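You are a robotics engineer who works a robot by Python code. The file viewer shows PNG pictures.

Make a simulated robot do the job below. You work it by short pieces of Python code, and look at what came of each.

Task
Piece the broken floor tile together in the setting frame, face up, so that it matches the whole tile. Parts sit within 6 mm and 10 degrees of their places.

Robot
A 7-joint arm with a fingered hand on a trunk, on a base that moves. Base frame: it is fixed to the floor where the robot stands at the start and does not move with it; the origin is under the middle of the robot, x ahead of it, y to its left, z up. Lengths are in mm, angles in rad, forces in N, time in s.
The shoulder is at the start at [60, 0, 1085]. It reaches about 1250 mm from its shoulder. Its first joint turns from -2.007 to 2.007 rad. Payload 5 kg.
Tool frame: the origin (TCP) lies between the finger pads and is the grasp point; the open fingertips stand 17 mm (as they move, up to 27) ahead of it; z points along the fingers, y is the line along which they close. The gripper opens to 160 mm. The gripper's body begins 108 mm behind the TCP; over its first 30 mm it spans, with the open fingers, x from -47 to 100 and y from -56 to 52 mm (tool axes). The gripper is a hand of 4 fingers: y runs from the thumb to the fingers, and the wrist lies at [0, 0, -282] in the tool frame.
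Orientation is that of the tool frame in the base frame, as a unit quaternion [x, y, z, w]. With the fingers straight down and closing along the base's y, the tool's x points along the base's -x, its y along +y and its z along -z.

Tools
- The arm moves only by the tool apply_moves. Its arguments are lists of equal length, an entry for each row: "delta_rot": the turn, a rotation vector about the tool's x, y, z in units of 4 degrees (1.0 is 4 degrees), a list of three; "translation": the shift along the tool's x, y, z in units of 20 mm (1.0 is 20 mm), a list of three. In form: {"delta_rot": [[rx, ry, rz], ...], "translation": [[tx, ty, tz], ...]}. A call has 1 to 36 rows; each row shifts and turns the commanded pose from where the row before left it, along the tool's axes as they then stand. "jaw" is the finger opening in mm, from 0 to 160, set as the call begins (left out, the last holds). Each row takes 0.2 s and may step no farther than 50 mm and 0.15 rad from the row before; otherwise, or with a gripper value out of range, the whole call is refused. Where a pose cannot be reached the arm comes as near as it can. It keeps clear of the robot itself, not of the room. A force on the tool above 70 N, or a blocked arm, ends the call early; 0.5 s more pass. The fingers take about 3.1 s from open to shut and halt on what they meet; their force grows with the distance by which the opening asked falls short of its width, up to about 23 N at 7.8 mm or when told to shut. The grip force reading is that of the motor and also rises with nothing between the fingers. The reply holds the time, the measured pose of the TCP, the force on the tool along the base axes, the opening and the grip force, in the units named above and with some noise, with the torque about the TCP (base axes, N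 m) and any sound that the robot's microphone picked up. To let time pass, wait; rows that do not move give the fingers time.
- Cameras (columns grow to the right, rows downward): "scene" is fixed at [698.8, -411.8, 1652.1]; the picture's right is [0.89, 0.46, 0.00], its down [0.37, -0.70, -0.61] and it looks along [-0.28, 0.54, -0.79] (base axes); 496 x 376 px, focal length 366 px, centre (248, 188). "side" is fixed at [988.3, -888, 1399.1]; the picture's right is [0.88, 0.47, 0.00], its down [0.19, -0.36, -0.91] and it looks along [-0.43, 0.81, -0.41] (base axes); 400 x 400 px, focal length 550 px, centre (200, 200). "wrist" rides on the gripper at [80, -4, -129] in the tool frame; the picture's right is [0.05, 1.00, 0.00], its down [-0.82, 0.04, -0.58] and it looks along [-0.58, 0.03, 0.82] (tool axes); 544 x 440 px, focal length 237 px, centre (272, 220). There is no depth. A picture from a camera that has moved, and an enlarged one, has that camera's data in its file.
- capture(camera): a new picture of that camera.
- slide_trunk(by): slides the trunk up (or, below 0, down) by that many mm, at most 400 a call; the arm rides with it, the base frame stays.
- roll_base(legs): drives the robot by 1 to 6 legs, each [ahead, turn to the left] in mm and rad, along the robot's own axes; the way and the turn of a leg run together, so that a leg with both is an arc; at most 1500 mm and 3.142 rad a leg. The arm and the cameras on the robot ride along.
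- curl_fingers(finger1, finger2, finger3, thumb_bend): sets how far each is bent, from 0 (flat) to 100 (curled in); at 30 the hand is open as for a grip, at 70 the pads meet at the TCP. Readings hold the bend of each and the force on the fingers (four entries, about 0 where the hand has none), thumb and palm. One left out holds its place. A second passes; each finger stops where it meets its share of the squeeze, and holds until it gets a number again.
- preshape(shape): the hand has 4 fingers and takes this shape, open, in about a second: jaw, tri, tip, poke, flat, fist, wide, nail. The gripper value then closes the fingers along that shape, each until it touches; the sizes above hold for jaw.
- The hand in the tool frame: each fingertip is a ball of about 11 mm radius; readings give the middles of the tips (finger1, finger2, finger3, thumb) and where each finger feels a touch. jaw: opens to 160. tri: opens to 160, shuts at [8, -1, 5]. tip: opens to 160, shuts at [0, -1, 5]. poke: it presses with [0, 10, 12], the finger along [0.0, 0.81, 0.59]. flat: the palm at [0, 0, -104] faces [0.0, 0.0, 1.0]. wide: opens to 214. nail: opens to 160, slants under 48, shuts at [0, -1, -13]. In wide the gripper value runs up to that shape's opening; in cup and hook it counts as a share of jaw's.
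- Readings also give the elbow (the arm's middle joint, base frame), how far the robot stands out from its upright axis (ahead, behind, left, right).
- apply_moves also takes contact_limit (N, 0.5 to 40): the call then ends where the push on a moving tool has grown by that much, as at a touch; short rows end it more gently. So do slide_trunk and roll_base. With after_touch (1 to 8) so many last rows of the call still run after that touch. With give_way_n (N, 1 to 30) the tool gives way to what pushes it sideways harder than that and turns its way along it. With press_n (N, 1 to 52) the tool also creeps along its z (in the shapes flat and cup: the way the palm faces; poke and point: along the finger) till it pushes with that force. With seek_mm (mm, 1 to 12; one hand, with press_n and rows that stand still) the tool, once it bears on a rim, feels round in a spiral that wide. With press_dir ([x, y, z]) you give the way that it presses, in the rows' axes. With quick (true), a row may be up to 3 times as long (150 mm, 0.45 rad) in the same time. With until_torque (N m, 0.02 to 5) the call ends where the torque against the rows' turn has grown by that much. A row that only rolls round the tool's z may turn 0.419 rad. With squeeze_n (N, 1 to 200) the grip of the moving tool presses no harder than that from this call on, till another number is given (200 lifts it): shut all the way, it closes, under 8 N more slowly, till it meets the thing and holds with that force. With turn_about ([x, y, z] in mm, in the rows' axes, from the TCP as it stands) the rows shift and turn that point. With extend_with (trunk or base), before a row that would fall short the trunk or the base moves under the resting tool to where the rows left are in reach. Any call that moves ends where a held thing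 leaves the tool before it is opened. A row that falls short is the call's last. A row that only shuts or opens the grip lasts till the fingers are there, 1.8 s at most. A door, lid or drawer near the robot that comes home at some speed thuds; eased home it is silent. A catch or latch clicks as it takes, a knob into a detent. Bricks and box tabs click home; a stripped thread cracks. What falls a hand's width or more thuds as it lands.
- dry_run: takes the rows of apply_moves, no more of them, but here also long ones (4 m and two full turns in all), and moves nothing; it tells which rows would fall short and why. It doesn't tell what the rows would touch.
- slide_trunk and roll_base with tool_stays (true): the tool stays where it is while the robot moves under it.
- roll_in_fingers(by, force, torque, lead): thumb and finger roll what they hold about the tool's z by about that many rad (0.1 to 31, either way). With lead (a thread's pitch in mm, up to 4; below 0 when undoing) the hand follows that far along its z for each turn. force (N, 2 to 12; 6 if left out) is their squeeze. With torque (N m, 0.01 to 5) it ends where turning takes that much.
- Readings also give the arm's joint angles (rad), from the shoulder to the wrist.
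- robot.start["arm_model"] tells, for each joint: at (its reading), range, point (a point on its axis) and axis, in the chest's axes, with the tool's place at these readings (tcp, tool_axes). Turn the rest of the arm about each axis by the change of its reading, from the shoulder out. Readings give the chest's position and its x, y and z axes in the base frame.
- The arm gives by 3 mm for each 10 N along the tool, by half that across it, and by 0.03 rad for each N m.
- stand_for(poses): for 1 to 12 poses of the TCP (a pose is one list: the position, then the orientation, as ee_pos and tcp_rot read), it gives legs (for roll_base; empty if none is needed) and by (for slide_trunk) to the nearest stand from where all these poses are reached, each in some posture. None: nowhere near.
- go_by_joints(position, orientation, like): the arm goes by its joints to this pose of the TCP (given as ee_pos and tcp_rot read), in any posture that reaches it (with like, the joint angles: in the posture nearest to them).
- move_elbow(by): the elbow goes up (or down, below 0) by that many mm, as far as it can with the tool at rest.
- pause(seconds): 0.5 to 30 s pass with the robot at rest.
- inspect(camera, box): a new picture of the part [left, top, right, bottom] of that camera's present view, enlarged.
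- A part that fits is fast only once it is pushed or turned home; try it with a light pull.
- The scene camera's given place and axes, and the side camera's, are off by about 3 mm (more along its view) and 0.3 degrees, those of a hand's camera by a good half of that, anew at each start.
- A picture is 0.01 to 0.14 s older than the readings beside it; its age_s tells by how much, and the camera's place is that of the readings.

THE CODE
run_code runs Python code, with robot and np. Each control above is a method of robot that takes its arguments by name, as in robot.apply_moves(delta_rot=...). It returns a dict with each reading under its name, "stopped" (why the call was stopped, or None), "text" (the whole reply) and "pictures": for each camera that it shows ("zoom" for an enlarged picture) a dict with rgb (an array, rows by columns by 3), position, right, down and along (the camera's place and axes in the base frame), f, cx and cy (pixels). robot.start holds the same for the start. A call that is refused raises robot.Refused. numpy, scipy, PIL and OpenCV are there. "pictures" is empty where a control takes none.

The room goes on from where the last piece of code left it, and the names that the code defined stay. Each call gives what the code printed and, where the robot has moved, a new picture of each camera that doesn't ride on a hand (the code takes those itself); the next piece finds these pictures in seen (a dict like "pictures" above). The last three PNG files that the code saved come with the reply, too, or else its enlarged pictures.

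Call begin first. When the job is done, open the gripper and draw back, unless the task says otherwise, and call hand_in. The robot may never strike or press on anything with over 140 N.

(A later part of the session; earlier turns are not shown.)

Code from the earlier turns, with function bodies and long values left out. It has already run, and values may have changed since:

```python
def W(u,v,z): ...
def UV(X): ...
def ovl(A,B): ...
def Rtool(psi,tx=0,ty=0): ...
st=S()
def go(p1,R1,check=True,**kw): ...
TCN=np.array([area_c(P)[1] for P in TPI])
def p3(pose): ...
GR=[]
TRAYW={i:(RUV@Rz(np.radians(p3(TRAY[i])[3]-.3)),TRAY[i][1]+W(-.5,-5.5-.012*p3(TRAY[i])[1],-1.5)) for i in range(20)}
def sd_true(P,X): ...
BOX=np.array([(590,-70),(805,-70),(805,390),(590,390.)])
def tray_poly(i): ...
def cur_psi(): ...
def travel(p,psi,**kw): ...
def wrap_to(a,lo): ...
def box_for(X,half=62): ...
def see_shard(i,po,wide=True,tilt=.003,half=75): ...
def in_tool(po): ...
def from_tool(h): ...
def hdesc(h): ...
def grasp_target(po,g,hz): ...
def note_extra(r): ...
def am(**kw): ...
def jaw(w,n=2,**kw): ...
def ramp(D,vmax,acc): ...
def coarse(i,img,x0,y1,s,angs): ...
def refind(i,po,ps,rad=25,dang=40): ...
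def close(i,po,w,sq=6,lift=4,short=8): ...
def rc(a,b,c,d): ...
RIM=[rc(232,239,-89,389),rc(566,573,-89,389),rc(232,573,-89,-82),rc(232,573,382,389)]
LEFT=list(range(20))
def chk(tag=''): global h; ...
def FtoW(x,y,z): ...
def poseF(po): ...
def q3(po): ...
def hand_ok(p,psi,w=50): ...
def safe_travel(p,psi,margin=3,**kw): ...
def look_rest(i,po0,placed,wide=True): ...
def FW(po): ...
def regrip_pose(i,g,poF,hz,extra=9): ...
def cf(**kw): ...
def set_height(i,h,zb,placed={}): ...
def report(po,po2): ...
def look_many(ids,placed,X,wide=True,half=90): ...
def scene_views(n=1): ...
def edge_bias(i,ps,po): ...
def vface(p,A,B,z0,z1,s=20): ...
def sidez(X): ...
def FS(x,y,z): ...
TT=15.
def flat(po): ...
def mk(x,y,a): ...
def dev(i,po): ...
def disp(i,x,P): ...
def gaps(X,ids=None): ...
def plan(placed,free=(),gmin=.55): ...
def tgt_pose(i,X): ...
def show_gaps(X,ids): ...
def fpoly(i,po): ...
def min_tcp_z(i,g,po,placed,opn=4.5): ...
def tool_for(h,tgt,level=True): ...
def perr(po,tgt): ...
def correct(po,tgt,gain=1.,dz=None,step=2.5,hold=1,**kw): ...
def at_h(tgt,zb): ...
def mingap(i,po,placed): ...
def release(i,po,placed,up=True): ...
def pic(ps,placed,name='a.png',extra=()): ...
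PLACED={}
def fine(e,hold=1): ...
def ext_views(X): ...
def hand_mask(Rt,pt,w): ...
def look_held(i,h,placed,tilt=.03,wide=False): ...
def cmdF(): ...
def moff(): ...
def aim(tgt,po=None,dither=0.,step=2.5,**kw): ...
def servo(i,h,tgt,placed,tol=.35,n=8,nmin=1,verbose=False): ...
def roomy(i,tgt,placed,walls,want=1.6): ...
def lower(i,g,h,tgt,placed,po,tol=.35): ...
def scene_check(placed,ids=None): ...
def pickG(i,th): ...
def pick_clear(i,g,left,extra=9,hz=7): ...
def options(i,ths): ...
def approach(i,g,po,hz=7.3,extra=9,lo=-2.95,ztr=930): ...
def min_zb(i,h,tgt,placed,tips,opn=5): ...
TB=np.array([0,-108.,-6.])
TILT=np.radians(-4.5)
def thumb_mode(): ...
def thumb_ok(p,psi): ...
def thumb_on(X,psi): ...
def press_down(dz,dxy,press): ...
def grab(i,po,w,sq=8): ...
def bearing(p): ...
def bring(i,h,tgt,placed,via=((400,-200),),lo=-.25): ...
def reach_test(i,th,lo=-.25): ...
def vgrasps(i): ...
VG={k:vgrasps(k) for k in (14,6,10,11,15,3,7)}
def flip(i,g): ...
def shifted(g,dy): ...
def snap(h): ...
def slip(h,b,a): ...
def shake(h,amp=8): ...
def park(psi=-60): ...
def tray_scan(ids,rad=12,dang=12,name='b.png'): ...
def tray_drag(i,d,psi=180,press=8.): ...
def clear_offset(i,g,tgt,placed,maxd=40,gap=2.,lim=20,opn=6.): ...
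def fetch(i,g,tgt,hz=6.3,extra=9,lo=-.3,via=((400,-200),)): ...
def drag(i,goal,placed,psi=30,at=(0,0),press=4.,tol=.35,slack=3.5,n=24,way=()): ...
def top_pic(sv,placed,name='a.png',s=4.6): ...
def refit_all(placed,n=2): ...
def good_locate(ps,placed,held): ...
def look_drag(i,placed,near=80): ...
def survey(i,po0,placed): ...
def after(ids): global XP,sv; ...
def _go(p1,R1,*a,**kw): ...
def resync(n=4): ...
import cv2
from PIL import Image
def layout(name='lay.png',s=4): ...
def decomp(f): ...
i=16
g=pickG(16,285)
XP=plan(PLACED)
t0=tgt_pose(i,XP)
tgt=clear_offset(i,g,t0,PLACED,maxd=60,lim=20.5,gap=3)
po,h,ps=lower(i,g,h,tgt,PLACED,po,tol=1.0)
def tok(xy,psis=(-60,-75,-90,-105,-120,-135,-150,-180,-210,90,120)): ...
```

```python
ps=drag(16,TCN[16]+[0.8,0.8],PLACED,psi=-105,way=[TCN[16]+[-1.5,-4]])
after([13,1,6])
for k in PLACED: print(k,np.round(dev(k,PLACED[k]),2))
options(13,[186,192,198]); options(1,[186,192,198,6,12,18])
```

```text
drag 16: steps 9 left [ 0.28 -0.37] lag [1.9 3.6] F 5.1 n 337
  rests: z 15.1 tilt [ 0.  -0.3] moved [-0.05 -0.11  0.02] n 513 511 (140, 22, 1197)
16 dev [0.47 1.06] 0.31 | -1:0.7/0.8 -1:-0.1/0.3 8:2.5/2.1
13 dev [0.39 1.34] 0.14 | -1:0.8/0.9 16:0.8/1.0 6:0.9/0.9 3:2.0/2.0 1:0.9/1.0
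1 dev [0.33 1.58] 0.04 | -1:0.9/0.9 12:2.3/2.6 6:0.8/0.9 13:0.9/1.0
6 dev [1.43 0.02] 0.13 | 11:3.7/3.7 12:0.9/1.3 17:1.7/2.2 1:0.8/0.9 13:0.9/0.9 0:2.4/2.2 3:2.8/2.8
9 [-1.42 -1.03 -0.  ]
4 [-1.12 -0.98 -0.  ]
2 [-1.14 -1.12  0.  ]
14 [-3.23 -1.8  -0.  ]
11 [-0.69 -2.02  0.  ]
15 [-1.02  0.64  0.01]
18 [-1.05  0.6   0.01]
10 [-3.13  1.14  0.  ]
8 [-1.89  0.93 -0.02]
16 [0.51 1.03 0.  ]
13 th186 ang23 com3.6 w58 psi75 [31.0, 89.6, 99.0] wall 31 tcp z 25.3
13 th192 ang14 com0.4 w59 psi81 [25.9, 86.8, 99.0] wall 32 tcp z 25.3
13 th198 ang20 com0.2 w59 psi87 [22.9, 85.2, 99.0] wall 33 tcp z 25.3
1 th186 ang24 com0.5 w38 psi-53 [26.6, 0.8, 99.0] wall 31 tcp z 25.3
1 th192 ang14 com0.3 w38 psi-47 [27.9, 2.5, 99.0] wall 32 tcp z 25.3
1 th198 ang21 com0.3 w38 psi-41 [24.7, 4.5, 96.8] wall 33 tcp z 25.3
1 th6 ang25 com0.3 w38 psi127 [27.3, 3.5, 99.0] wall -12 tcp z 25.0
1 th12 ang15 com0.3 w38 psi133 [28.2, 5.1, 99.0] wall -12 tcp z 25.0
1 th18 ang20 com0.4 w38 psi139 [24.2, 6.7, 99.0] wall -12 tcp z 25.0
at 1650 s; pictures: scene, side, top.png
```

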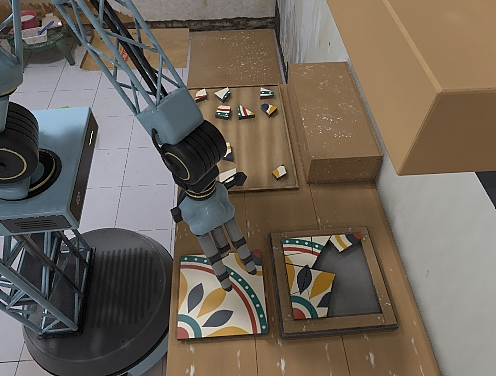

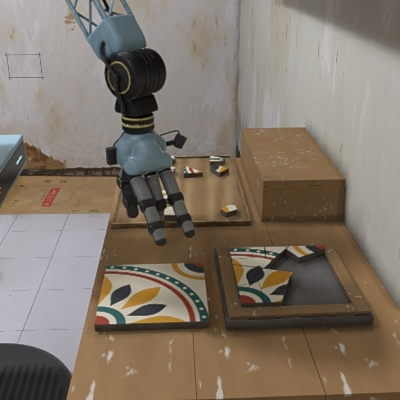

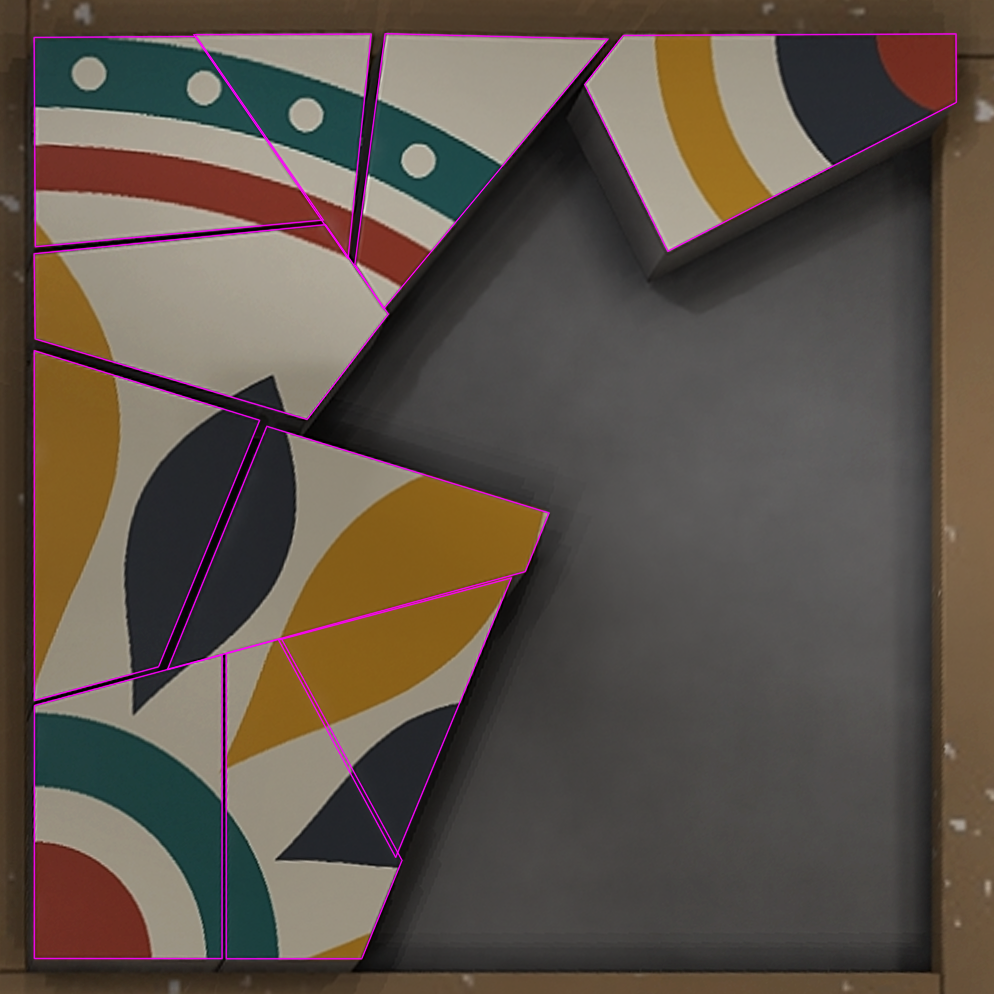

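```python
i=13; g=pickG(13,192); XP=plan(PLACED); t0=tgt_pose(i,XP)
tgt=clear_offset(i,g,t0,PLACED,maxd=60,lim=20.5,gap=3,opn=7.5)
print(dev(i,tgt), min_tcp_z(i,g,tgt,PLACED), reach_test(i,192), pick_clear(i,g,LEFT,extra=9,hz=6.3))
po,h,ps=fetch(i,g,tgt,hz=6.3,extra=9)
```

```text
[-25.65184294 -20.51718437   0.0024969 ] 19.3 (-168, 'every row is in reach') [25.7, 86.8, 99.0]
refind 13 0.9 [ 0.4 -0.   2.9 -0. ] 406
ready 13 at [-2.56 -2.79  5.93] tilt(x,y) [-0.21  0.07] yaw -102.04 408 err [-0.64  0.41  0.37] [0.1, 0.0, 0.0, 0.0, 0.0, 0.1]
 held at [-2.82 -1.93  6.35] tilt(x,y) [-0.41  0.8 ] yaw -102.15 [0.1, 4.0, 0.0, 0.1, 5.0, 0.1] [0.0, 56.0, 2.0, 58.0] 57.6
 lifted at [-2.84 -1.59  6.7 ] tilt(x,y) [-0.38  1.51] yaw -102.11 376 [0.0, 4.3, 0.0, 0.1, 4.2, 0.0]
 slip in shake 0.02 [0.0, 4.2, 0.0, 0.0, 4.2, 0.0]
  zb 19.3 err [ 0.29 -0.05] rot [-0.04  0.26  0.08] tries 2 gap 8.23 | at [-2.91 -1.52  6.38] tilt(x,y) [-0.03  1.88] yaw -102.17 n 353 ext [149, 280] dz 0.36 (52, 4, 966)
at 1690 s; pictures: scene, side, 4481_zoom.png, 4482_zoom.png, 4483_zoom.png
```

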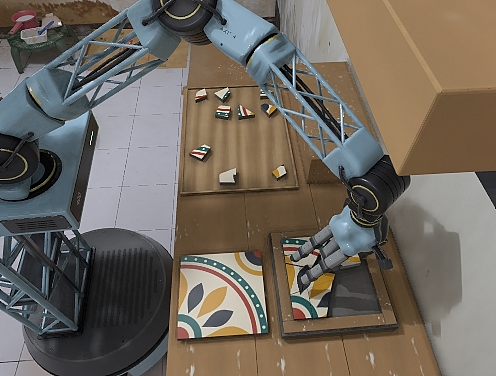

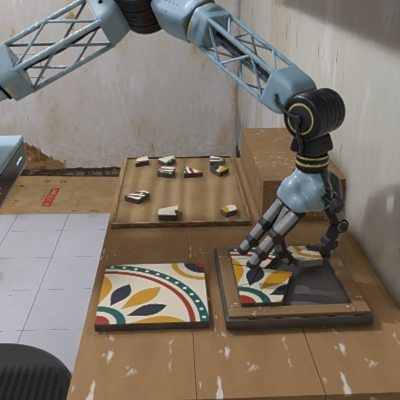

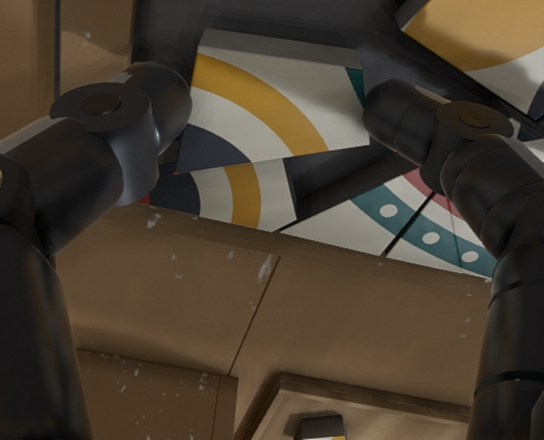

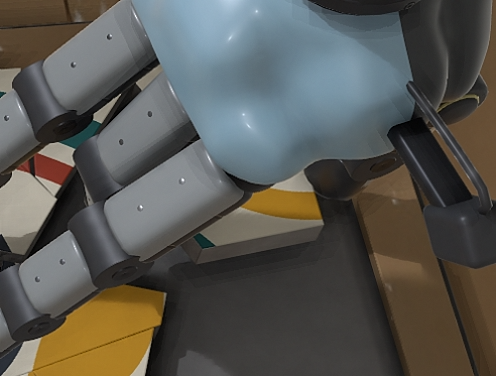

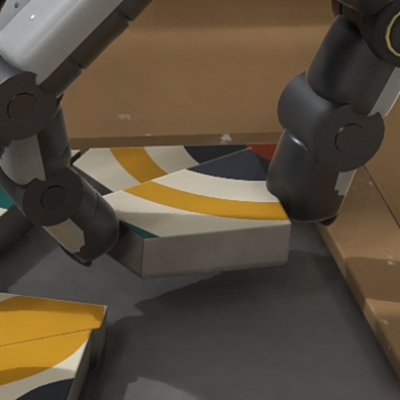

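```python
print(st.r['fingertips'])
tips=np.array(list(st.r['fingertips'].values()) if isinstance(st.r['fingertips'],dict) else st.r['fingertips'])
print('spare bottom above floor when shard rests', TT+h[1][2]-tips[[0,2],2]-11)
assert (TT+h[1][2]-tips[[0,2],2]-11).min()>18
po,h,ps=lower(i,g,h,tgt,PLACED,po,tol=1.0)
ps=release(i,po,PLACED)
print(dev(i,PLACED[i]))
print(tok(PLACED[13][1][:2]),tok(TCN[13]+[1,3]))
```

```text
[[29.7, 125.7, -16.4], [0.6, 39.4, 6.4], [-29.8, 122.7, -13.7], [-0.5, -38.1, 5.0]]
spare bottom above floor when shard rests [26.77714978 24.07714978]
  release height 0.0 stages [16.5 12.   7.5  3.   1.1]
  zb 16.6 err [-0.47 -0.07] rot [-0.12  0.27  0.11] tries 1 gap 8.54 | at [-2.8  -1.52  6.3 ] tilt(x,y) [-0.12  1.83] yaw -102.22 n 353 ext [148, 276] dz 0.41 (53, 4, 942)
  zb 12.2 err [ 0.04 -0.14] rot [ 0.11 -0.27  0.06] tries 1 gap 8.27 | at [-2.76 -1.56  6.13] tilt(x,y) [0.14 1.9 ] yaw -102.18 n 353 ext [145, 298] dz 0.56 (53, 4, 924)
  zb 7.3 err [0.66 0.1 ] rot [-0.19 -0.3  -0.01] tries 1 gap 8.25 | at [-2.92 -1.48  6.35] tilt(x,y) [-0.18  1.92] yaw -102.08 n 352 ext [146, 298] dz 0.59 (54, 4, 901)
  zb 3.3 err [0.58 0.13] rot [-0.21 -0.29 -0.11] tries 1 gap 8.37 | at [-2.87 -1.53  6.27] tilt(x,y) [-0.19  1.91] yaw -101.97 n 364 ext [145, 299] dz 0.42 (52, 4, 887)
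  zb 1.3 err [ 0.39 -0.14] rot [-0.2  -0.25  0.02] tries 0 gap 8.13 | at [-2.92 -1.45  6.26] tilt(x,y) [-0.17  1.87] yaw -102.11 n 368 ext [146, 306] dz 0.41 (52, 4, 854)
  zb 0.5 err [0.2  0.07] rot [-0.16 -0.22  0.09] tries 0 gap 8.37 | at [-2.77 -1.37  5.77] tilt(x,y) [-0.11  1.87] yaw -102.17 n 366 ext [145, 300] dz 0.74 (53, 4, 829)
  rests: z 15.0 tilt [ 0.  -0.3] moved [-0.01  0.22 -0.04] n 963 961 (78, 6, 1416)
13 dev [-25.86 -20.36] 0.02 | -1:27.1/27.1 16:8.1/8.4
[-25.86262188 -20.36302983   0.00027903]
{-60: 0, -75: 18, -90: 43, -105: 74, -120: 109, -135: 132, -150: 130, -180: 129, -210: 130, 90: 26, 120: 51} {-60: -25, -75: -8, -90: 17, -105: 47, -120: 82, -135: 105, -150: 103, -180: 102, -210: 103, 90: 3, 120: 19}
at 1703 s; pictures: scene, side, 4561_zoom.png, 4562_zoom.png, 4563_zoom.png
```

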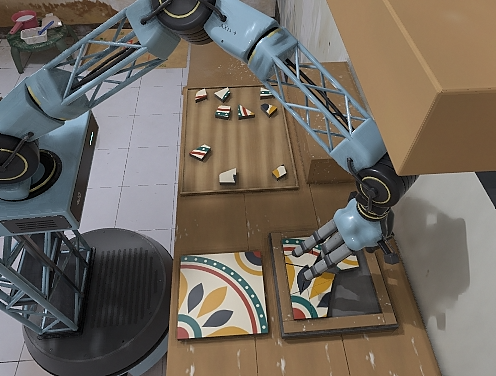

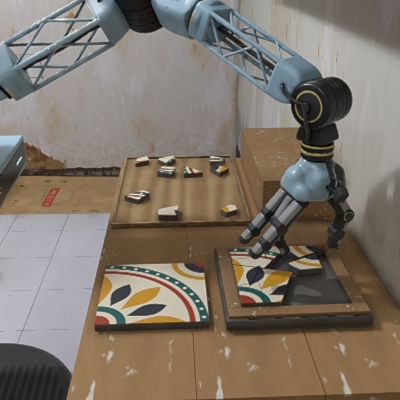

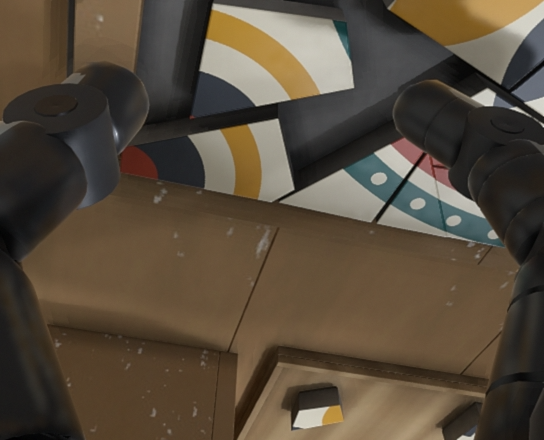

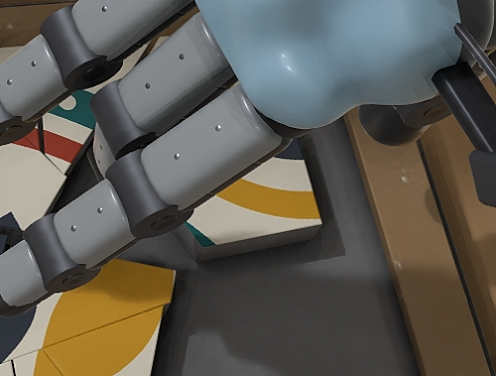

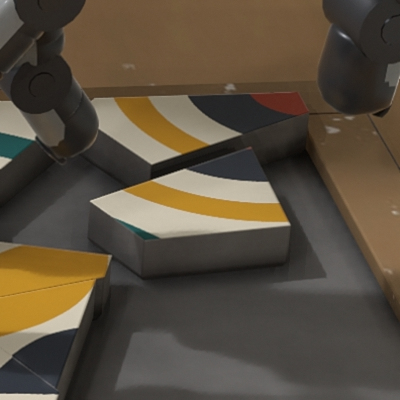

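```python
print(thumb_ok(st.p,cur_psi()),UV(st.p)); assert thumb_ok(st.p,cur_psi())>20
ps=drag(13,TCN[13]+[0.7,1.8],PLACED,psi=-115,way=[TCN[13]+[-2,-3]])
after([1,6])
for k in PLACED: print(k,np.round(dev(k,PLACED[k]),2))
```

```text
25.295774472144558 [ 642.47431228 -341.04129291]
  drag 13: steps 13 left [0.59 0.64] lag [5.5 7.6] F 4.3 n 350
  rests: z 15.0 tilt [-0.  -0.3] moved [-0.06 -0.05 -0.15] n 482 463 (117, 19, 1249)
13 dev [0.05 1.11] -1.77 | -1:1.7/0.1 16:-0.2/2.3
1 dev [0.3  0.74] -0.01 | -1:0.9/0.9 12:1.7/2.0 6:0.8/1.0 13:2.4/0.9
6 dev [ 1.   -0.09] 0.21 | 11:3.4/3.4 12:0.9/1.3 17:1.6/2.1 1:0.8/1.0 13:0.6/1.1 0:2.3/2.1 3:2.7/2.8
9 [-1.42 -1.02 -0.  ]
4 [-1.12 -0.98 -0.  ]
2 [-1.14 -1.11  0.  ]
14 [-3.23 -1.8  -0.  ]
11 [-0.68 -2.01  0.  ]
15 [-1.01  0.63  0.01]
18 [-1.05  0.6   0.01]
10 [-3.11  1.15  0.  ]
8 [-1.88  0.93 -0.02]
16 [0.48 1.17 0.  ]
13 [ 0.04  1.14 -0.03]
at 1743 s; pictures: scene, side, top.png
```

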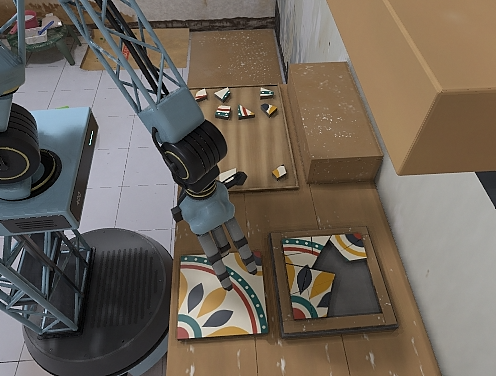

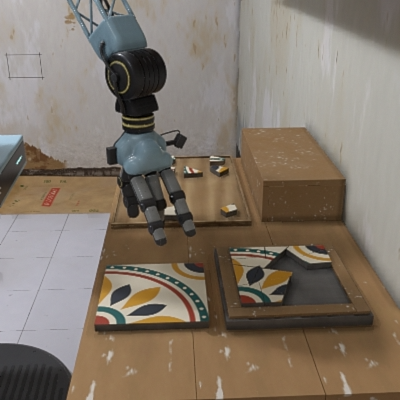

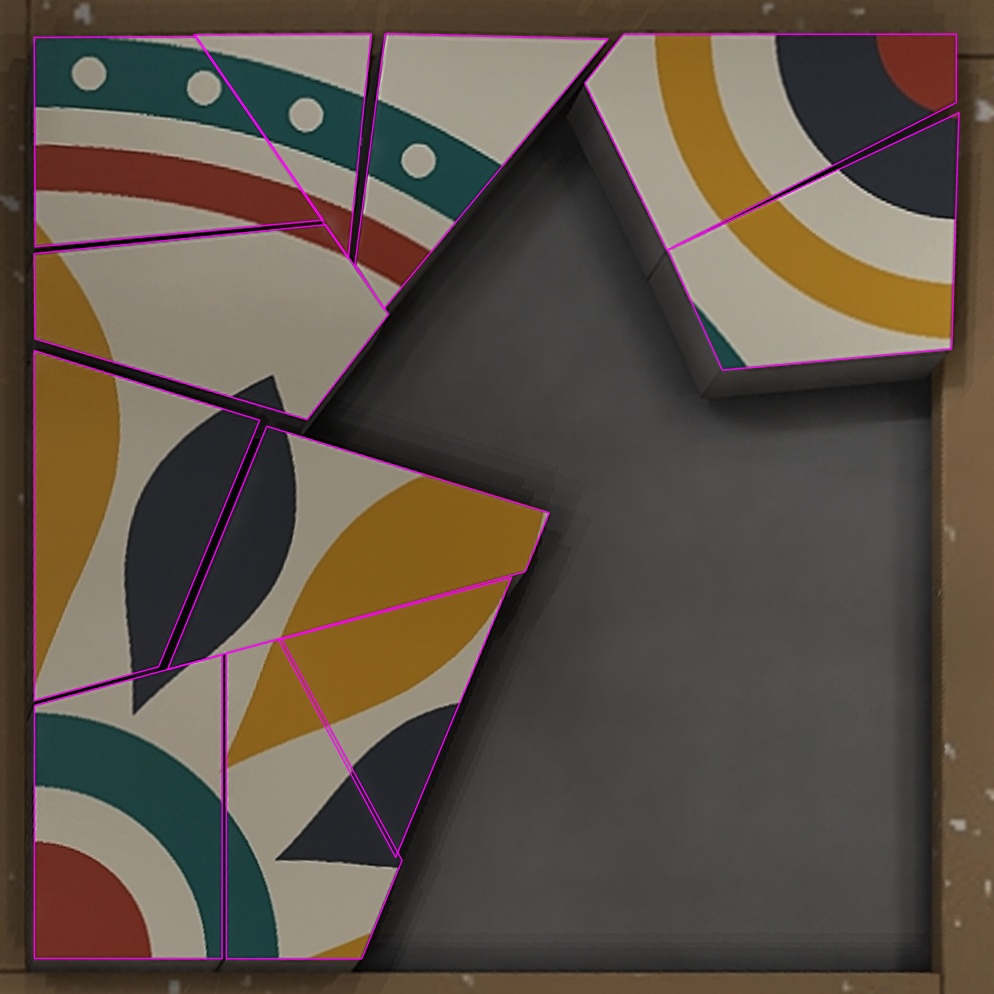

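```python
def hyp(d):
    P=dict(PLACED)
    for k,(x,y) in d.items(): P[k]=mk(TCN[k][0]+x,TCN[k][1]+y,0)
    return P
print(np.round(dev(5,hyp({5:(1,-1)})[5]),2))
def pgap(i,t,placed):
    P=fpoly(i,t); gs=[P.min()+.6,200.6-P.max()]
    for k,p in placed.items():
        if k==i or np.linalg.norm(p[1][:2]-t[1][:2])>95: continue
        Q=fpoly(k,p); s=min(sd_true(Q,P).min(),sd_true(P,Q).min())
        if s>0 and s<6 and ovl(P,Q)>0: s=-1
        gs.append(s)
    return min(gs)
def best_spot(i,gs,placed,xs,ys,angs=(0,),gap=1.5,opn=4.5,top=3):
    out=[]
    for a in angs:
      for x in xs:
        for y in ys:
            t=mk(TCN[i][0]+x,TCN[i][1]+y,np.radians(a)); gp=pgap(i,t,placed)
            if gp<gap: continue
            for g in gs: out.append((round(float(min_tcp_z(i,g,t,placed,opn)),1),-round(float(gp),1),x,y,a,round(np.degrees(g['th'])),round(g['ang'])))
    out.sort(); return out[:top]
H=hyp({5:(.7,-.7),19:(.7,-.7),7:(-1.5,-.7),17:(-2,-2)})
print('12',best_spot(12,[pickG(12,t) for t in (81,87,261,267,183)],H,range(-6,1,1),range(14,42,2),top=6))
H=hyp({5:(.7,-.7),19:(.7,-.7),7:(-1.5,-.7),17:(-1,-2),12:(.7,-1.8),1:(.7,-1),6:(1,-3)})
print('0',best_spot(0,[pickG(0,t) for t in (69,75,249,255,135,315,129,141)],H,range(0,24,2),range(0,34,2),angs=(0,8,16),top=8))
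print('3',best_spot(3,[pickG(3,t) for t in (135,315,129,141)],H,range(-30,4,2),range(-30,4,2),angs=(-8,0,8),top=8))
print([(round(np.degrees(g['th'])),round(g['ang']),round(g['com'],1),round(g['w'])) for g in VG[6]])
print(sorted([(round(g['ang']),round(np.degrees(g['th'])),round(g['com'],1),round(g['w'])) for g in GR[6]])[:8])
```

```text
[ 1. -1.  0.]
12 [(25.1, -1.9, -3, 22, 0, 261, 18), (25.3, -2.9, -2, 22, 0, 261, 18), (25.6, -2.2, -1, 22, 0, 261, 18), (26.0, -2.2, -3, 26, 0, 81, 19), (26.2, -3.2, -2, 26, 0, 81, 19), (26.4, -2.2, -3, 26, 0, 87, 15)]
0 [(30.7, -1.8, 12, 14, 0, 249, 4), (30.9, -1.7, 10, 14, 0, 249, 4), (31.1, -1.8, 12, 14, 0, 255, 11), (31.2, -2.7, 12, 12, 0, 249, 4), (31.4, -2.9, 10, 12, 0, 249, 4), (31.7, -2.9, 10, 12, 0, 255, 11), (32.1, -3.5, 12, 10, 0, 249, 4), (32.3, -4.1, 10, 10, 0, 249, 4)]
3 [(34.3, -2.6, 0, -2, 0, 129, 15), (34.3, -2.6, 0, -2, 0, 135, 7), (34.3, -2.6, 0, -2, 0, 135, 7), (34.3, -2.6, 0, -2, 0, 315, 7), (34.3, -2.4, -2, -2, 0, 129, 15), (34.3, -2.4, -2, -2, 0, 135, 7), (34.3, -2.4, -2, -2, 0, 135, 7), (34.3, -2.4, -2, -2, 0, 315, 7)]
[(258, 6, np.float64(0.4), 47), (9, 20, np.float64(0.1), 59), (139, 13, np.float64(0.6), 65)]
[(25, 51, np.float64(0.1), 36), (25, 51, np.float64(1.4), 34), (25, 51, np.float64(1.6), 37), (25, 51, np.float64(2.9), 33), (25, 51, np.float64(3.1), 38), (25, 51, np.float64(4.4), 32), (25, 51, np.float64(4.6), 39), (25, 51, np.float64(5.9), 30)]
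at 1743 s; pictures: none, as the robot has not moved
```

```python
ORDER=[5,19,7,17,12,1,6,3,0]
options(5,[3,93,183,273])
print([(k,reach_test(5,k)) for k in (93,183,273)])
options(19,[3,9,81,183,189,261]); options(7,[81,261,171,351]); options(17,[72,252,171,351]); options(3,[135,315]); options(0,[69,249,135,315]); options(12,[261,267,81,87])
```

```text
5 th3 ang3 com0.4 w51 psi-106 [5.9, 79.2, 99.0] wall -10 tcp z 25.0
5 th93 ang4 com0.7 w43 psi-16 [1.8, 73.2, 86.7] wall 87 tcp z 25.3
5 th183 ang4 com0.4 w51 psi74 [8.0, 82.7, 99.0] wall 31 tcp z 25.3
5 th273 ang4 com0.7 w43 psi164 [-0.4, 76.7, 99.0] wall 17 tcp z 25.0
[(93, (93, 'every row is in reach')), (183, (-177, 'every row is in reach')), (273, (-87, 'every row is in reach'))]
19 th3 ang11 com0.7 w29 psi-60 [99.0, 12.7, 6.7] wall 31 tcp z 19.3
19 th9 ang6 com0.6 w29 psi-54 [99.0, 14.0, -0.7] wall 30 tcp z 19.3
19 th81 ang13 com0.8 w38 psi18 [99.0, 2.3, -14.0] wall 99 tcp z 25.3
19 th183 ang10 com0.6 w29 psi120 [99.0, 9.5, 21.6] wall 83 tcp z 19.3
19 th189 ang7 com0.6 w29 psi126 [99.0, 11.4, 15.0] wall 84 tcp z 19.3
19 th261 ang14 com0.8 w38 psi-162 [99.0, -1.0, -16.7] wall 58 tcp z 25.0
7 th81 ang13 com0.6 w50 psi130 [15.0, 8.1, 4.3] wall 99 tcp z 27.3
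7 th261 ang13 com0.6 w50 psi-50 [14.6, 10.2, -14.0] wall 91 tcp z 31.1
7 th171 ang22 com0.3 w34 psi-140 [9.9, 8.5, 0.7] wall 99 tcp z 34.0
7 th351 ang20 com0.2 w34 psi40 [10.5, 11.3, -14.0] wall 62 tcp z 34.3
17 th72 ang4 com0.4 w48 psi179 [66.2, 31.0, 99.0] wall 98 tcp z 19.3
17 th252 ang4 com0.4 w48 psi-1 [65.8, 30.4, 85.5] wall 71 tcp z 19.3
17 th171 ang13 com0.3 w42 psi-82 [63.2, -1.6, 99.0] wall 87 tcp z 34.0
17 th351 ang14 com0.3 w42 psi98 [63.7, -2.8, 99.0] wall 39 tcp z 34.3
3 th135 ang7 com0.1 w46 psi166 [52.3, -2.7, -17.0] wall 99 tcp z 34.0
3 th315 ang7 com0.1 w46 psi-14 [53.7, -0.6, -14.0] wall 63 tcp z 34.3
0 th69 ang5 com0.6 w37 psi-63 [33.9, -1.2, 99.0] wall 99 tcp z 34.3
0 th249 ang4 com0.5 w37 psi117 [32.3, 1.7, 99.0] wall 99 tcp z 34.0
0 th135 ang7 com0.1 w37 psi3 [0.9, 1.5, 99.0] wall 99 tcp z 34.0
0 th315 ang7 com0.1 w37 psi-177 [-2.8, 5.3, 99.0] wall 89 tcp z 34.3
12 th261 ang18 com0.6 w36 psi-47 [56.2, 16.7, 99.0] wall 20 tcp z 19.3
12 th267 ang16 com0.5 w36 psi-41 [58.7, 13.6, 99.0] wall 19 tcp z 19.3
12 th81 ang19 com0.6 w36 psi133 [55.1, 18.9, 99.0] wall 68 tcp z 19.3
12 th87 ang15 com0.6 w36 psi139 [57.6, 16.2, 99.0] wall 81 tcp z 19.3
at 1743 s; pictures: scene, side
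```

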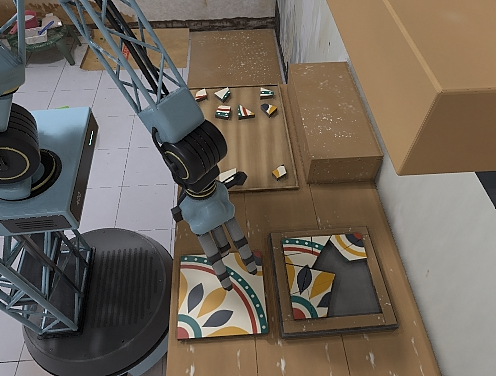

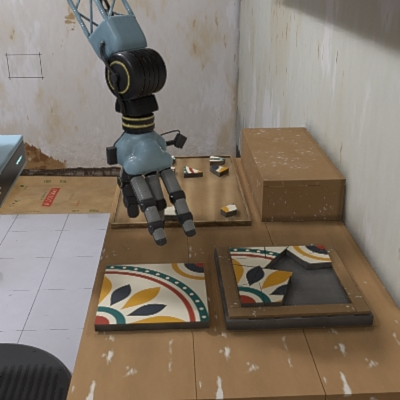

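```python
i=5; g=pickG(5,183); XP=plan(PLACED); t0=tgt_pose(i,XP)
tgt=mk(TCN[5][0]-27,TCN[5][1]+5,0)
print(dev(i,tgt), min_tcp_z(i,g,tgt,PLACED,8), pgap(i,tgt,PLACED), pick_clear(i,g,LEFT,extra=9,hz=6.5))
po,h,ps=fetch(i,g,tgt,hz=6.5,extra=9)
```

```text
[-27.   5.   0.] 19.77570356960666 6.200000000000001 [7.8, 82.6, 99.0]
refind 5 0.84 [ 1.  -1.1  2.9  0.4] 463
ready 5 at [-0.12 -0.55  6.41] tilt(x,y) [-0.29  0.11] yaw -92.69 470 err [0.09 0.11 0.09] [0.0, 0.1, 0.0, 0.1, 0.1, 0.1]
 held at [-0.31  1.6   6.55] tilt(x,y) [-0.57 -0.1 ] yaw -92.65 [0.1, 4.9, 0.0, 0.0, 5.3, 0.0] [1.0, 57.0, 0.0, 60.0] 59.5
 lifted at [-0.32  1.77  6.67] tilt(x,y) [-0.69 -0.43] yaw -92.65 450 [0.1, 4.8, 0.0, 0.1, 5.0, 0.1]
 slip in shake 0.01 [0.1, 4.9, 0.1, 0.0, 4.9, 0.0]
  zb 18.5 err [-0.74  0.64] rot [-0.19 -0.1   0.12] tries 4 gap 5.51 | at [-0.18  1.74  6.37] tilt(x,y) [-0.62 -0.32] yaw -92.53 n 447 ext [169, 285] dz 0.33 (130, 18, 831)
at 1785 s; pictures: scene, side, 4784_zoom.png, 4785_zoom.png, 4786_zoom.png
```

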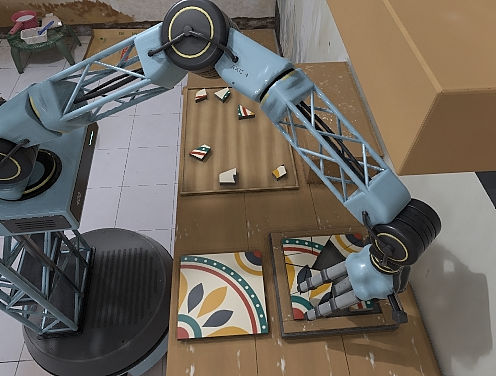

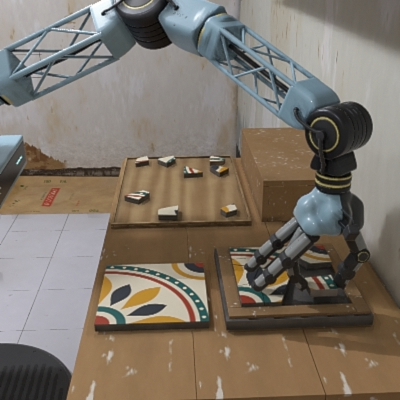

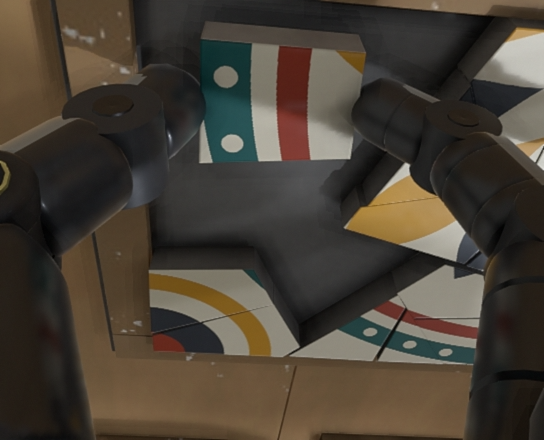

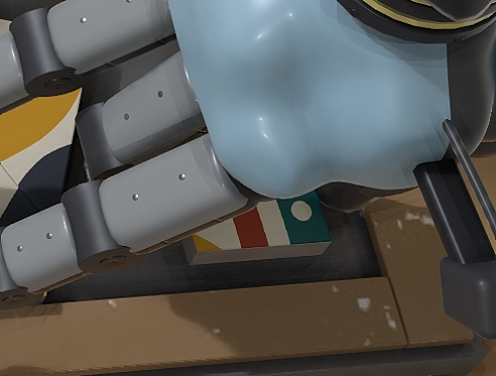

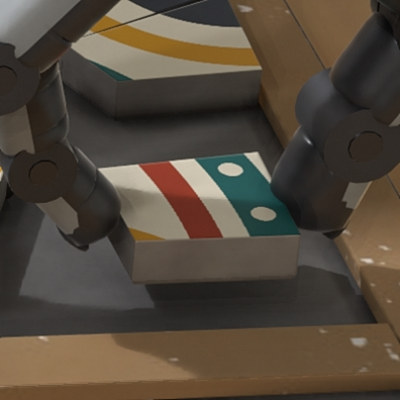

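```python
def spare_ok(h):
    tips=np.array(st.r['fingertips']); v=(TT+h[1][2]-tips[[0,2],2]-11).min(); assert v>18,v
def back_off(need=35):
    c=thumb_ok(st.p,cur_psi())
    if c<need: go(st.p+W(-(need-c),0,0),st.R,check=False,step=12,acc=5)
spare_ok(h)
po,h,ps=lower(i,g,h,tgt,PLACED,po,tol=1.0)
ps=release(i,po,PLACED)
print(dev(i,PLACED[i]))
print(tok(PLACED[i][1][:2]),tok(TCN[i]+[1,3]))
```

```text
release height 0.0 stages [7.5 3.  1.1]
  zb 7.1 err [-0.58  0.25] rot [-0.    0.12  0.16] tries 1 gap 5.88 | at [0.22 1.66 5.64] tilt(x,y) [-0.42 -0.52] yaw -92.59 n 448 ext [140, 420] dz 1.09 (139, 16, 731)
  zb 3.1 err [-0.55 -0.01] rot [-0.09 -0.1   0.01] tries 0 gap 6.20 | at [-0.01  1.74  6.  ] tilt(x,y) [-0.52 -0.31] yaw -92.45 n 451 ext [164, 418] dz 0.7 (147, 16, 703)
  zb 1.4 err [ 0.44 -0.18] rot [-0.14 -0.08  0.02] tries 0 gap 6.37 | at [0.04 1.75 5.99] tilt(x,y) [-0.57 -0.32] yaw -92.46 n 451 ext [146, 420] dz 0.72 (148, 16, 701)
  zb -0.0 err [ 0.26 -0.22] rot [-0.17 -0.22  0.01] tries 0 gap 6.41 | at [-0.03  1.8   5.99] tilt(x,y) [-0.62 -0.2 ] yaw -92.44 n 449 ext [160, 418] dz 0.68 (150, 16, 688)
  rests: z 15.0 tilt [ 0.2 -0.2] moved [ 0.03 -0.01 -0.06] n 1119 1110 (171, 21, 1197)
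5 dev [-27.23   5.2 ] -0.06 | -1:6.4/6.4 -1:28.5/28.4
[-27.23323827   5.20149193  -0.00108861]
{-60: 1, -75: 19, -90: 44, -105: 75, -120: 110, -135: 132, -150: 131, -180: 129, -210: 131, 90: 110, 120: 134} {-60: -25, -75: -9, -90: 16, -105: 47, -120: 81, -135: 104, -150: 102, -180: 101, -210: 102, 90: 82, 120: 106}
at 1793 s; pictures: scene, side, 4829_zoom.png, 4830_zoom.png, 4831_zoom.png
```

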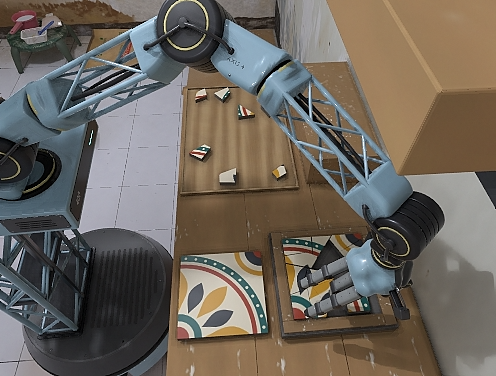

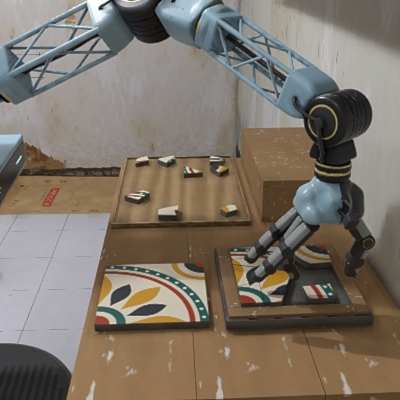

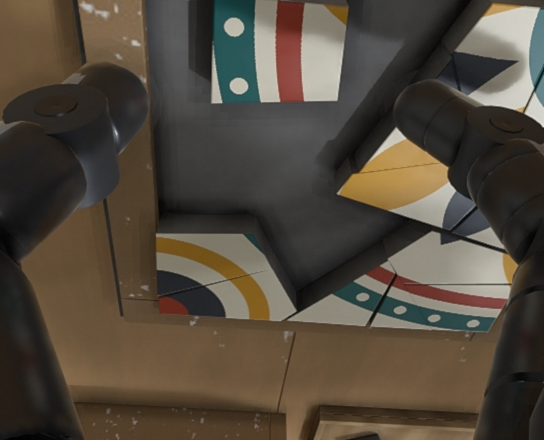

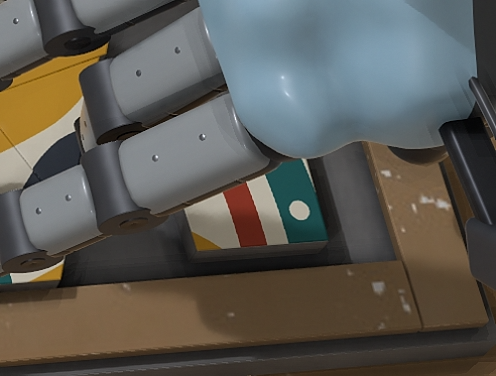

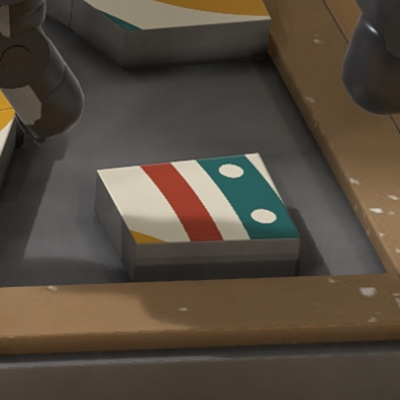

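```python
back_off()
ps=drag(5,TCN[5]+[0.8,-0.8],PLACED,psi=-170,way=[TCN[5]+[-3,1.5]])
after([19,7])
for k in PLACED: print(k,np.round(dev(k,PLACED[k]),2))
```

```text
drag 5: steps 9 left [-0.33  0.16] lag [ 3.3 -1.3] F 4.4 n 710
  rests: z 15.1 tilt [ 0.2 -0.2] moved [-0.1   0.06  0.  ] n 964 949 (73, 14, 1230)
5 dev [ 1.03 -0.9 ] -0.14 | -1:0.4/0.2 -1:0.2/0.1
  resync [2.  1.4 0.6] [-0.04 -0.14  0.02]
19 dev [-1.7  -0.37] -0.05 | -1:0.8/0.8 17:2.2/1.8 5:3.9/3.9 7:0.9/1.0
7 dev [-1.44 -0.31] 0.02 | -1:0.9/0.9 14:2.4/2.3 9:0.9/0.9 17:2.2/2.1 19:0.9/1.0
9 [-1.42 -1.02 -0.  ]
4 [-1.12 -0.98 -0.  ]
2 [-1.13 -1.11  0.  ]
14 [-3.22 -1.79 -0.  ]
11 [-0.69 -2.02  0.  ]
15 [-1.02  0.65  0.01]
18 [-1.04  0.61  0.01]
10 [-3.11  1.15  0.  ]
8 [-1.89  0.94 -0.02]
16 [0.49 1.16 0.  ]
13 [ 0.03  1.14 -0.03]
5 [ 1.06 -0.94 -0.  ]
at 1831 s; pictures: scene, side, top.png
```

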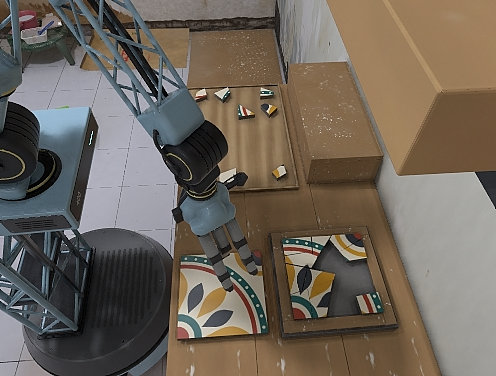

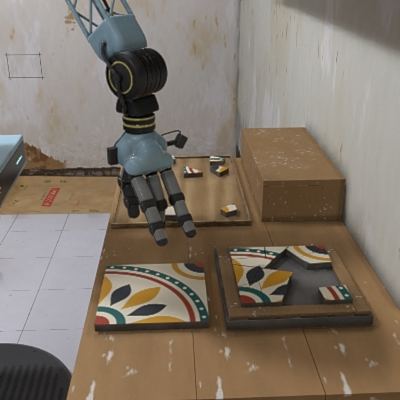

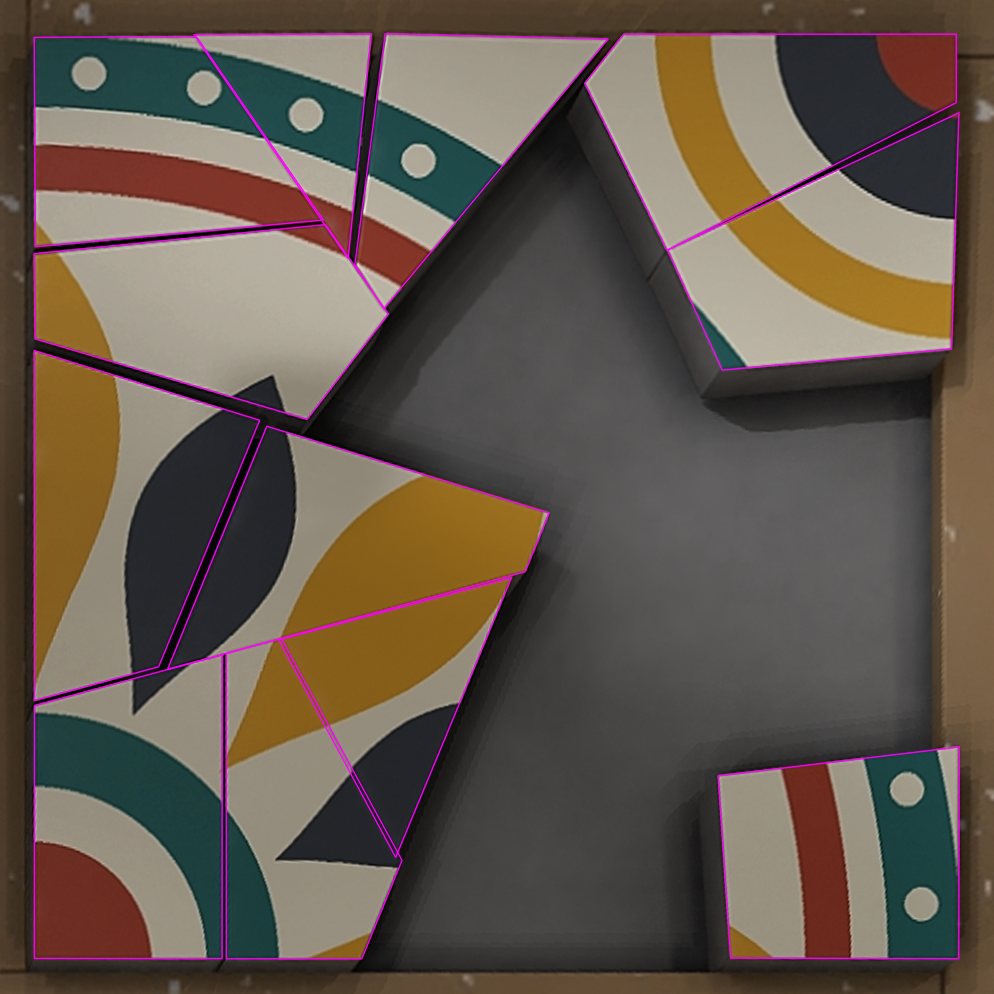

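```python
def traylay(name='lay.png',s=1.8,extra={}):
    im=np.full((int(520*s),int(420*s),3),255,np.uint8)
    T=lambda P:np.int32(np.c_[(P[:,0]-210)*s,(410-P[:,1])*s])
    for R_ in RIM: cv2.polylines(im,[T(np.array(R_))],True,(120,80,0),1)
    cv2.polylines(im,[T(np.array(BOX))],True,(0,0,0),2)
    for k in LEFT:
        P=tray_poly(k); cv2.polylines(im,[T(P)],True,(200,0,0),1)
        c=T(P.mean(0)[None])[0]; cv2.putText(im,str(k),(int(c[0])-10,int(c[1])+8),0,.7,(0,0,200),2)
    Image.fromarray(im).save(name)
traylay()
def what_if(i,d,ths,hz=6.5):
    old=TRAYW[i]; TRAYW[i]=(old[0],old[1]+W(*d,0))
    try:
        for th in ths: print(i,d,th,pick_clear(i,pickG(i,th),LEFT,hz=hz))
    finally: TRAYW[i]=old
print(W(0,0,0))
what_if(7,(-35,-75),[81,261]); what_if(7,(-20,-60),[81,261]); what_if(7,(-45,-100),[81,261])
what_if(19,(0,0),[183,189]); what_if(19,(-50,15),[81,261,189])
```

```text
[0. 0. 0.]
7 (-35, -75) 81 [-0.4, 41.9, 39.3]
7 (-35, -75) 261 [-4.6, 43.6, -8.4]
7 (-20, -60) 81 [-6.9, 27.1, 24.3]
7 (-20, -60) 261 [-8.4, 28.9, -12.3]
7 (-45, -100) 81 [17.2, 51.8, 49.3]
7 (-45, -100) 261 [18.1, 53.5, 1.6]
19 (0, 0) 183 [99.0, 9.3, 21.4]
19 (0, 0) 189 [99.0, 11.2, 15.0]
19 (-50, 15) 81 [29.0, 39.4, -12.0]
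19 (-50, 15) 261 [28.4, 39.5, 33.3]
19 (-50, 15) 189 [50.3, 25.7, 60.5]
at 1831 s; pictures: lay.png
```

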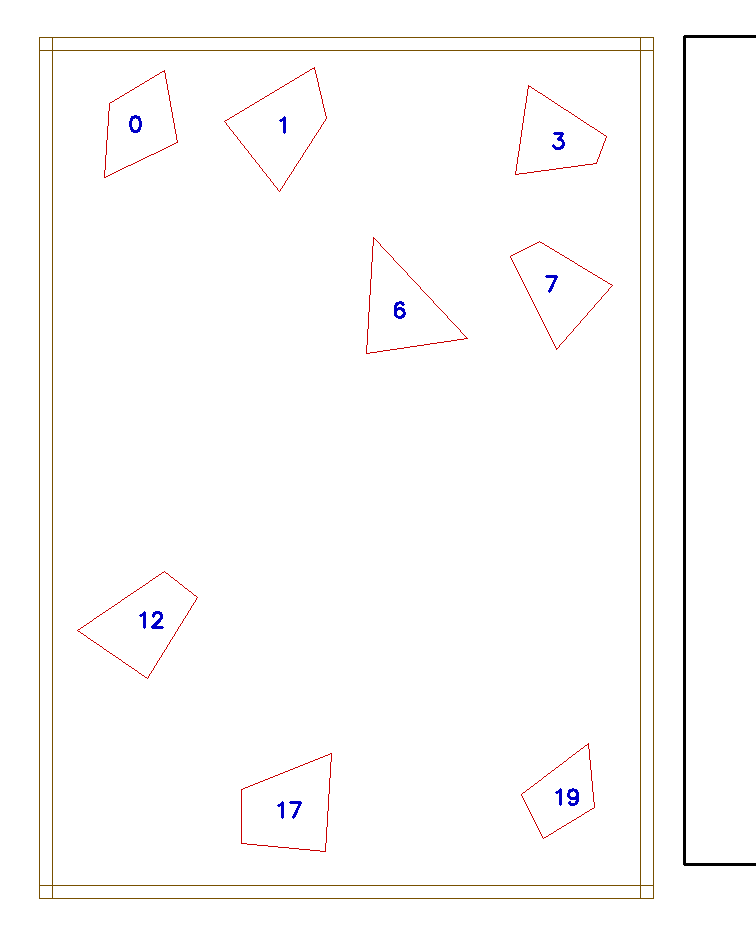

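```python
what_if(7,(-25,-100),[81])
go(np.r_[st.p[:2],930],Rtool(cur_psi()),check=False,step=25,acc=8)
travel(W(400,-100,930),np.radians(20),step=40,acc=12)
travel(W(400,150,930),np.radians(180),step=40,acc=12)
tray_drag(7,(-25,-100),psi=180)
print(np.round(p3(TRAYW[7]),1)); options(7,[75,81,87])
```

```text
7 (-25, -100) 81 [19.9, 32.0, 29.3]
refind 7 0.94 [ 0.2 -1.4  3.1  0.1] 278
 pressed [0.1, 0.0, 0.0, 0.0, 8.0, 0.0] [None, None, None, [-0.5, -109.3, 5.1]]
refind 7 0.89 [-1.9 -3.  -0.2 -5.5] 311
[495.5 153.  823.4  43.4  -0.    0. ]
7 th75 ang17 com2.3 w51 psi118 [13.6, 39.4, 41.9] wall 99 tcp z 25.3
7 th81 ang13 com0.6 w50 psi124 [14.7, 34.9, 34.5] wall 99 tcp z 26.9
7 th84 ang17 com1.0 w50 psi127 [15.1, 32.2, 30.4] wall 99 tcp z 27.9
at 1871 s; pictures: scene, side, 4965_zoom.png, 4986_zoom.png
```

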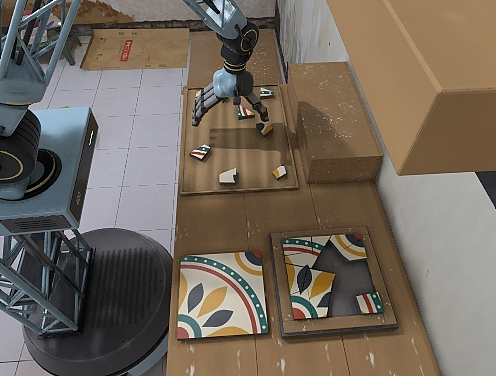

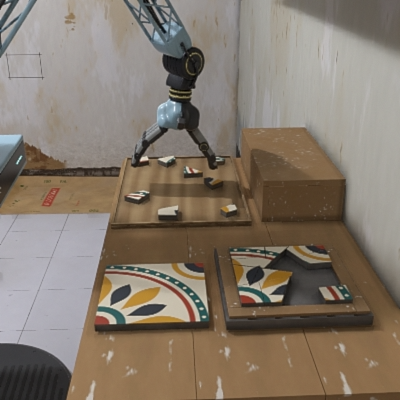

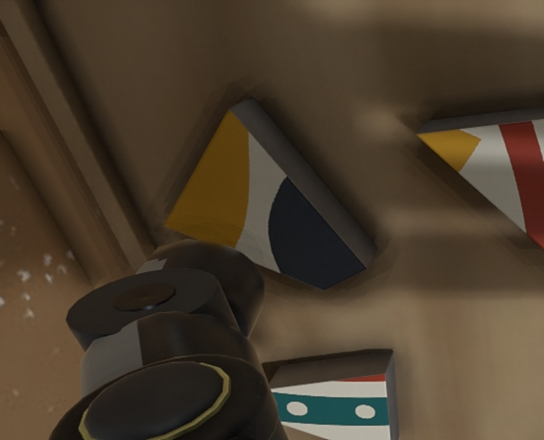

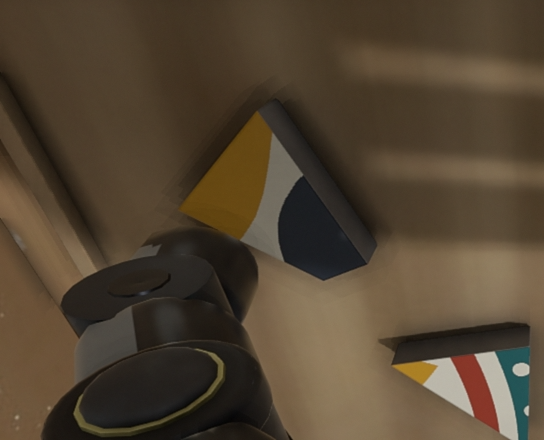

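```python
def tip_mode():
    go(np.r_[st.p[:2],930],Rtool(cur_psi()),check=False,step=25,acc=8)
    if st.r['shape']=='wide': st.r=robot.preshape(shape='tip')
    jaw(60,3,squeeze_n=200)
tip_mode()
i=7; g=pickG(7,81)
print(best_spot(7,[g],PLACED,range(10,34,2),range(14,34,2),gap=3,opn=7.5,top=6))
```

```text
[(19.3, -8.6, 20, 28, 0, 81, 13), (19.3, -8.2, 20, 30, 0, 81, 13), (19.3, -7.5, 20, 32, 0, 81, 13), (19.3, -7.2, 18, 28, 0, 81, 13), (19.3, -6.6, 22, 28, 0, 81, 13), (19.3, -6.4, 18, 30, 0, 81, 13)]
at 1876 s; pictures: scene, side
```

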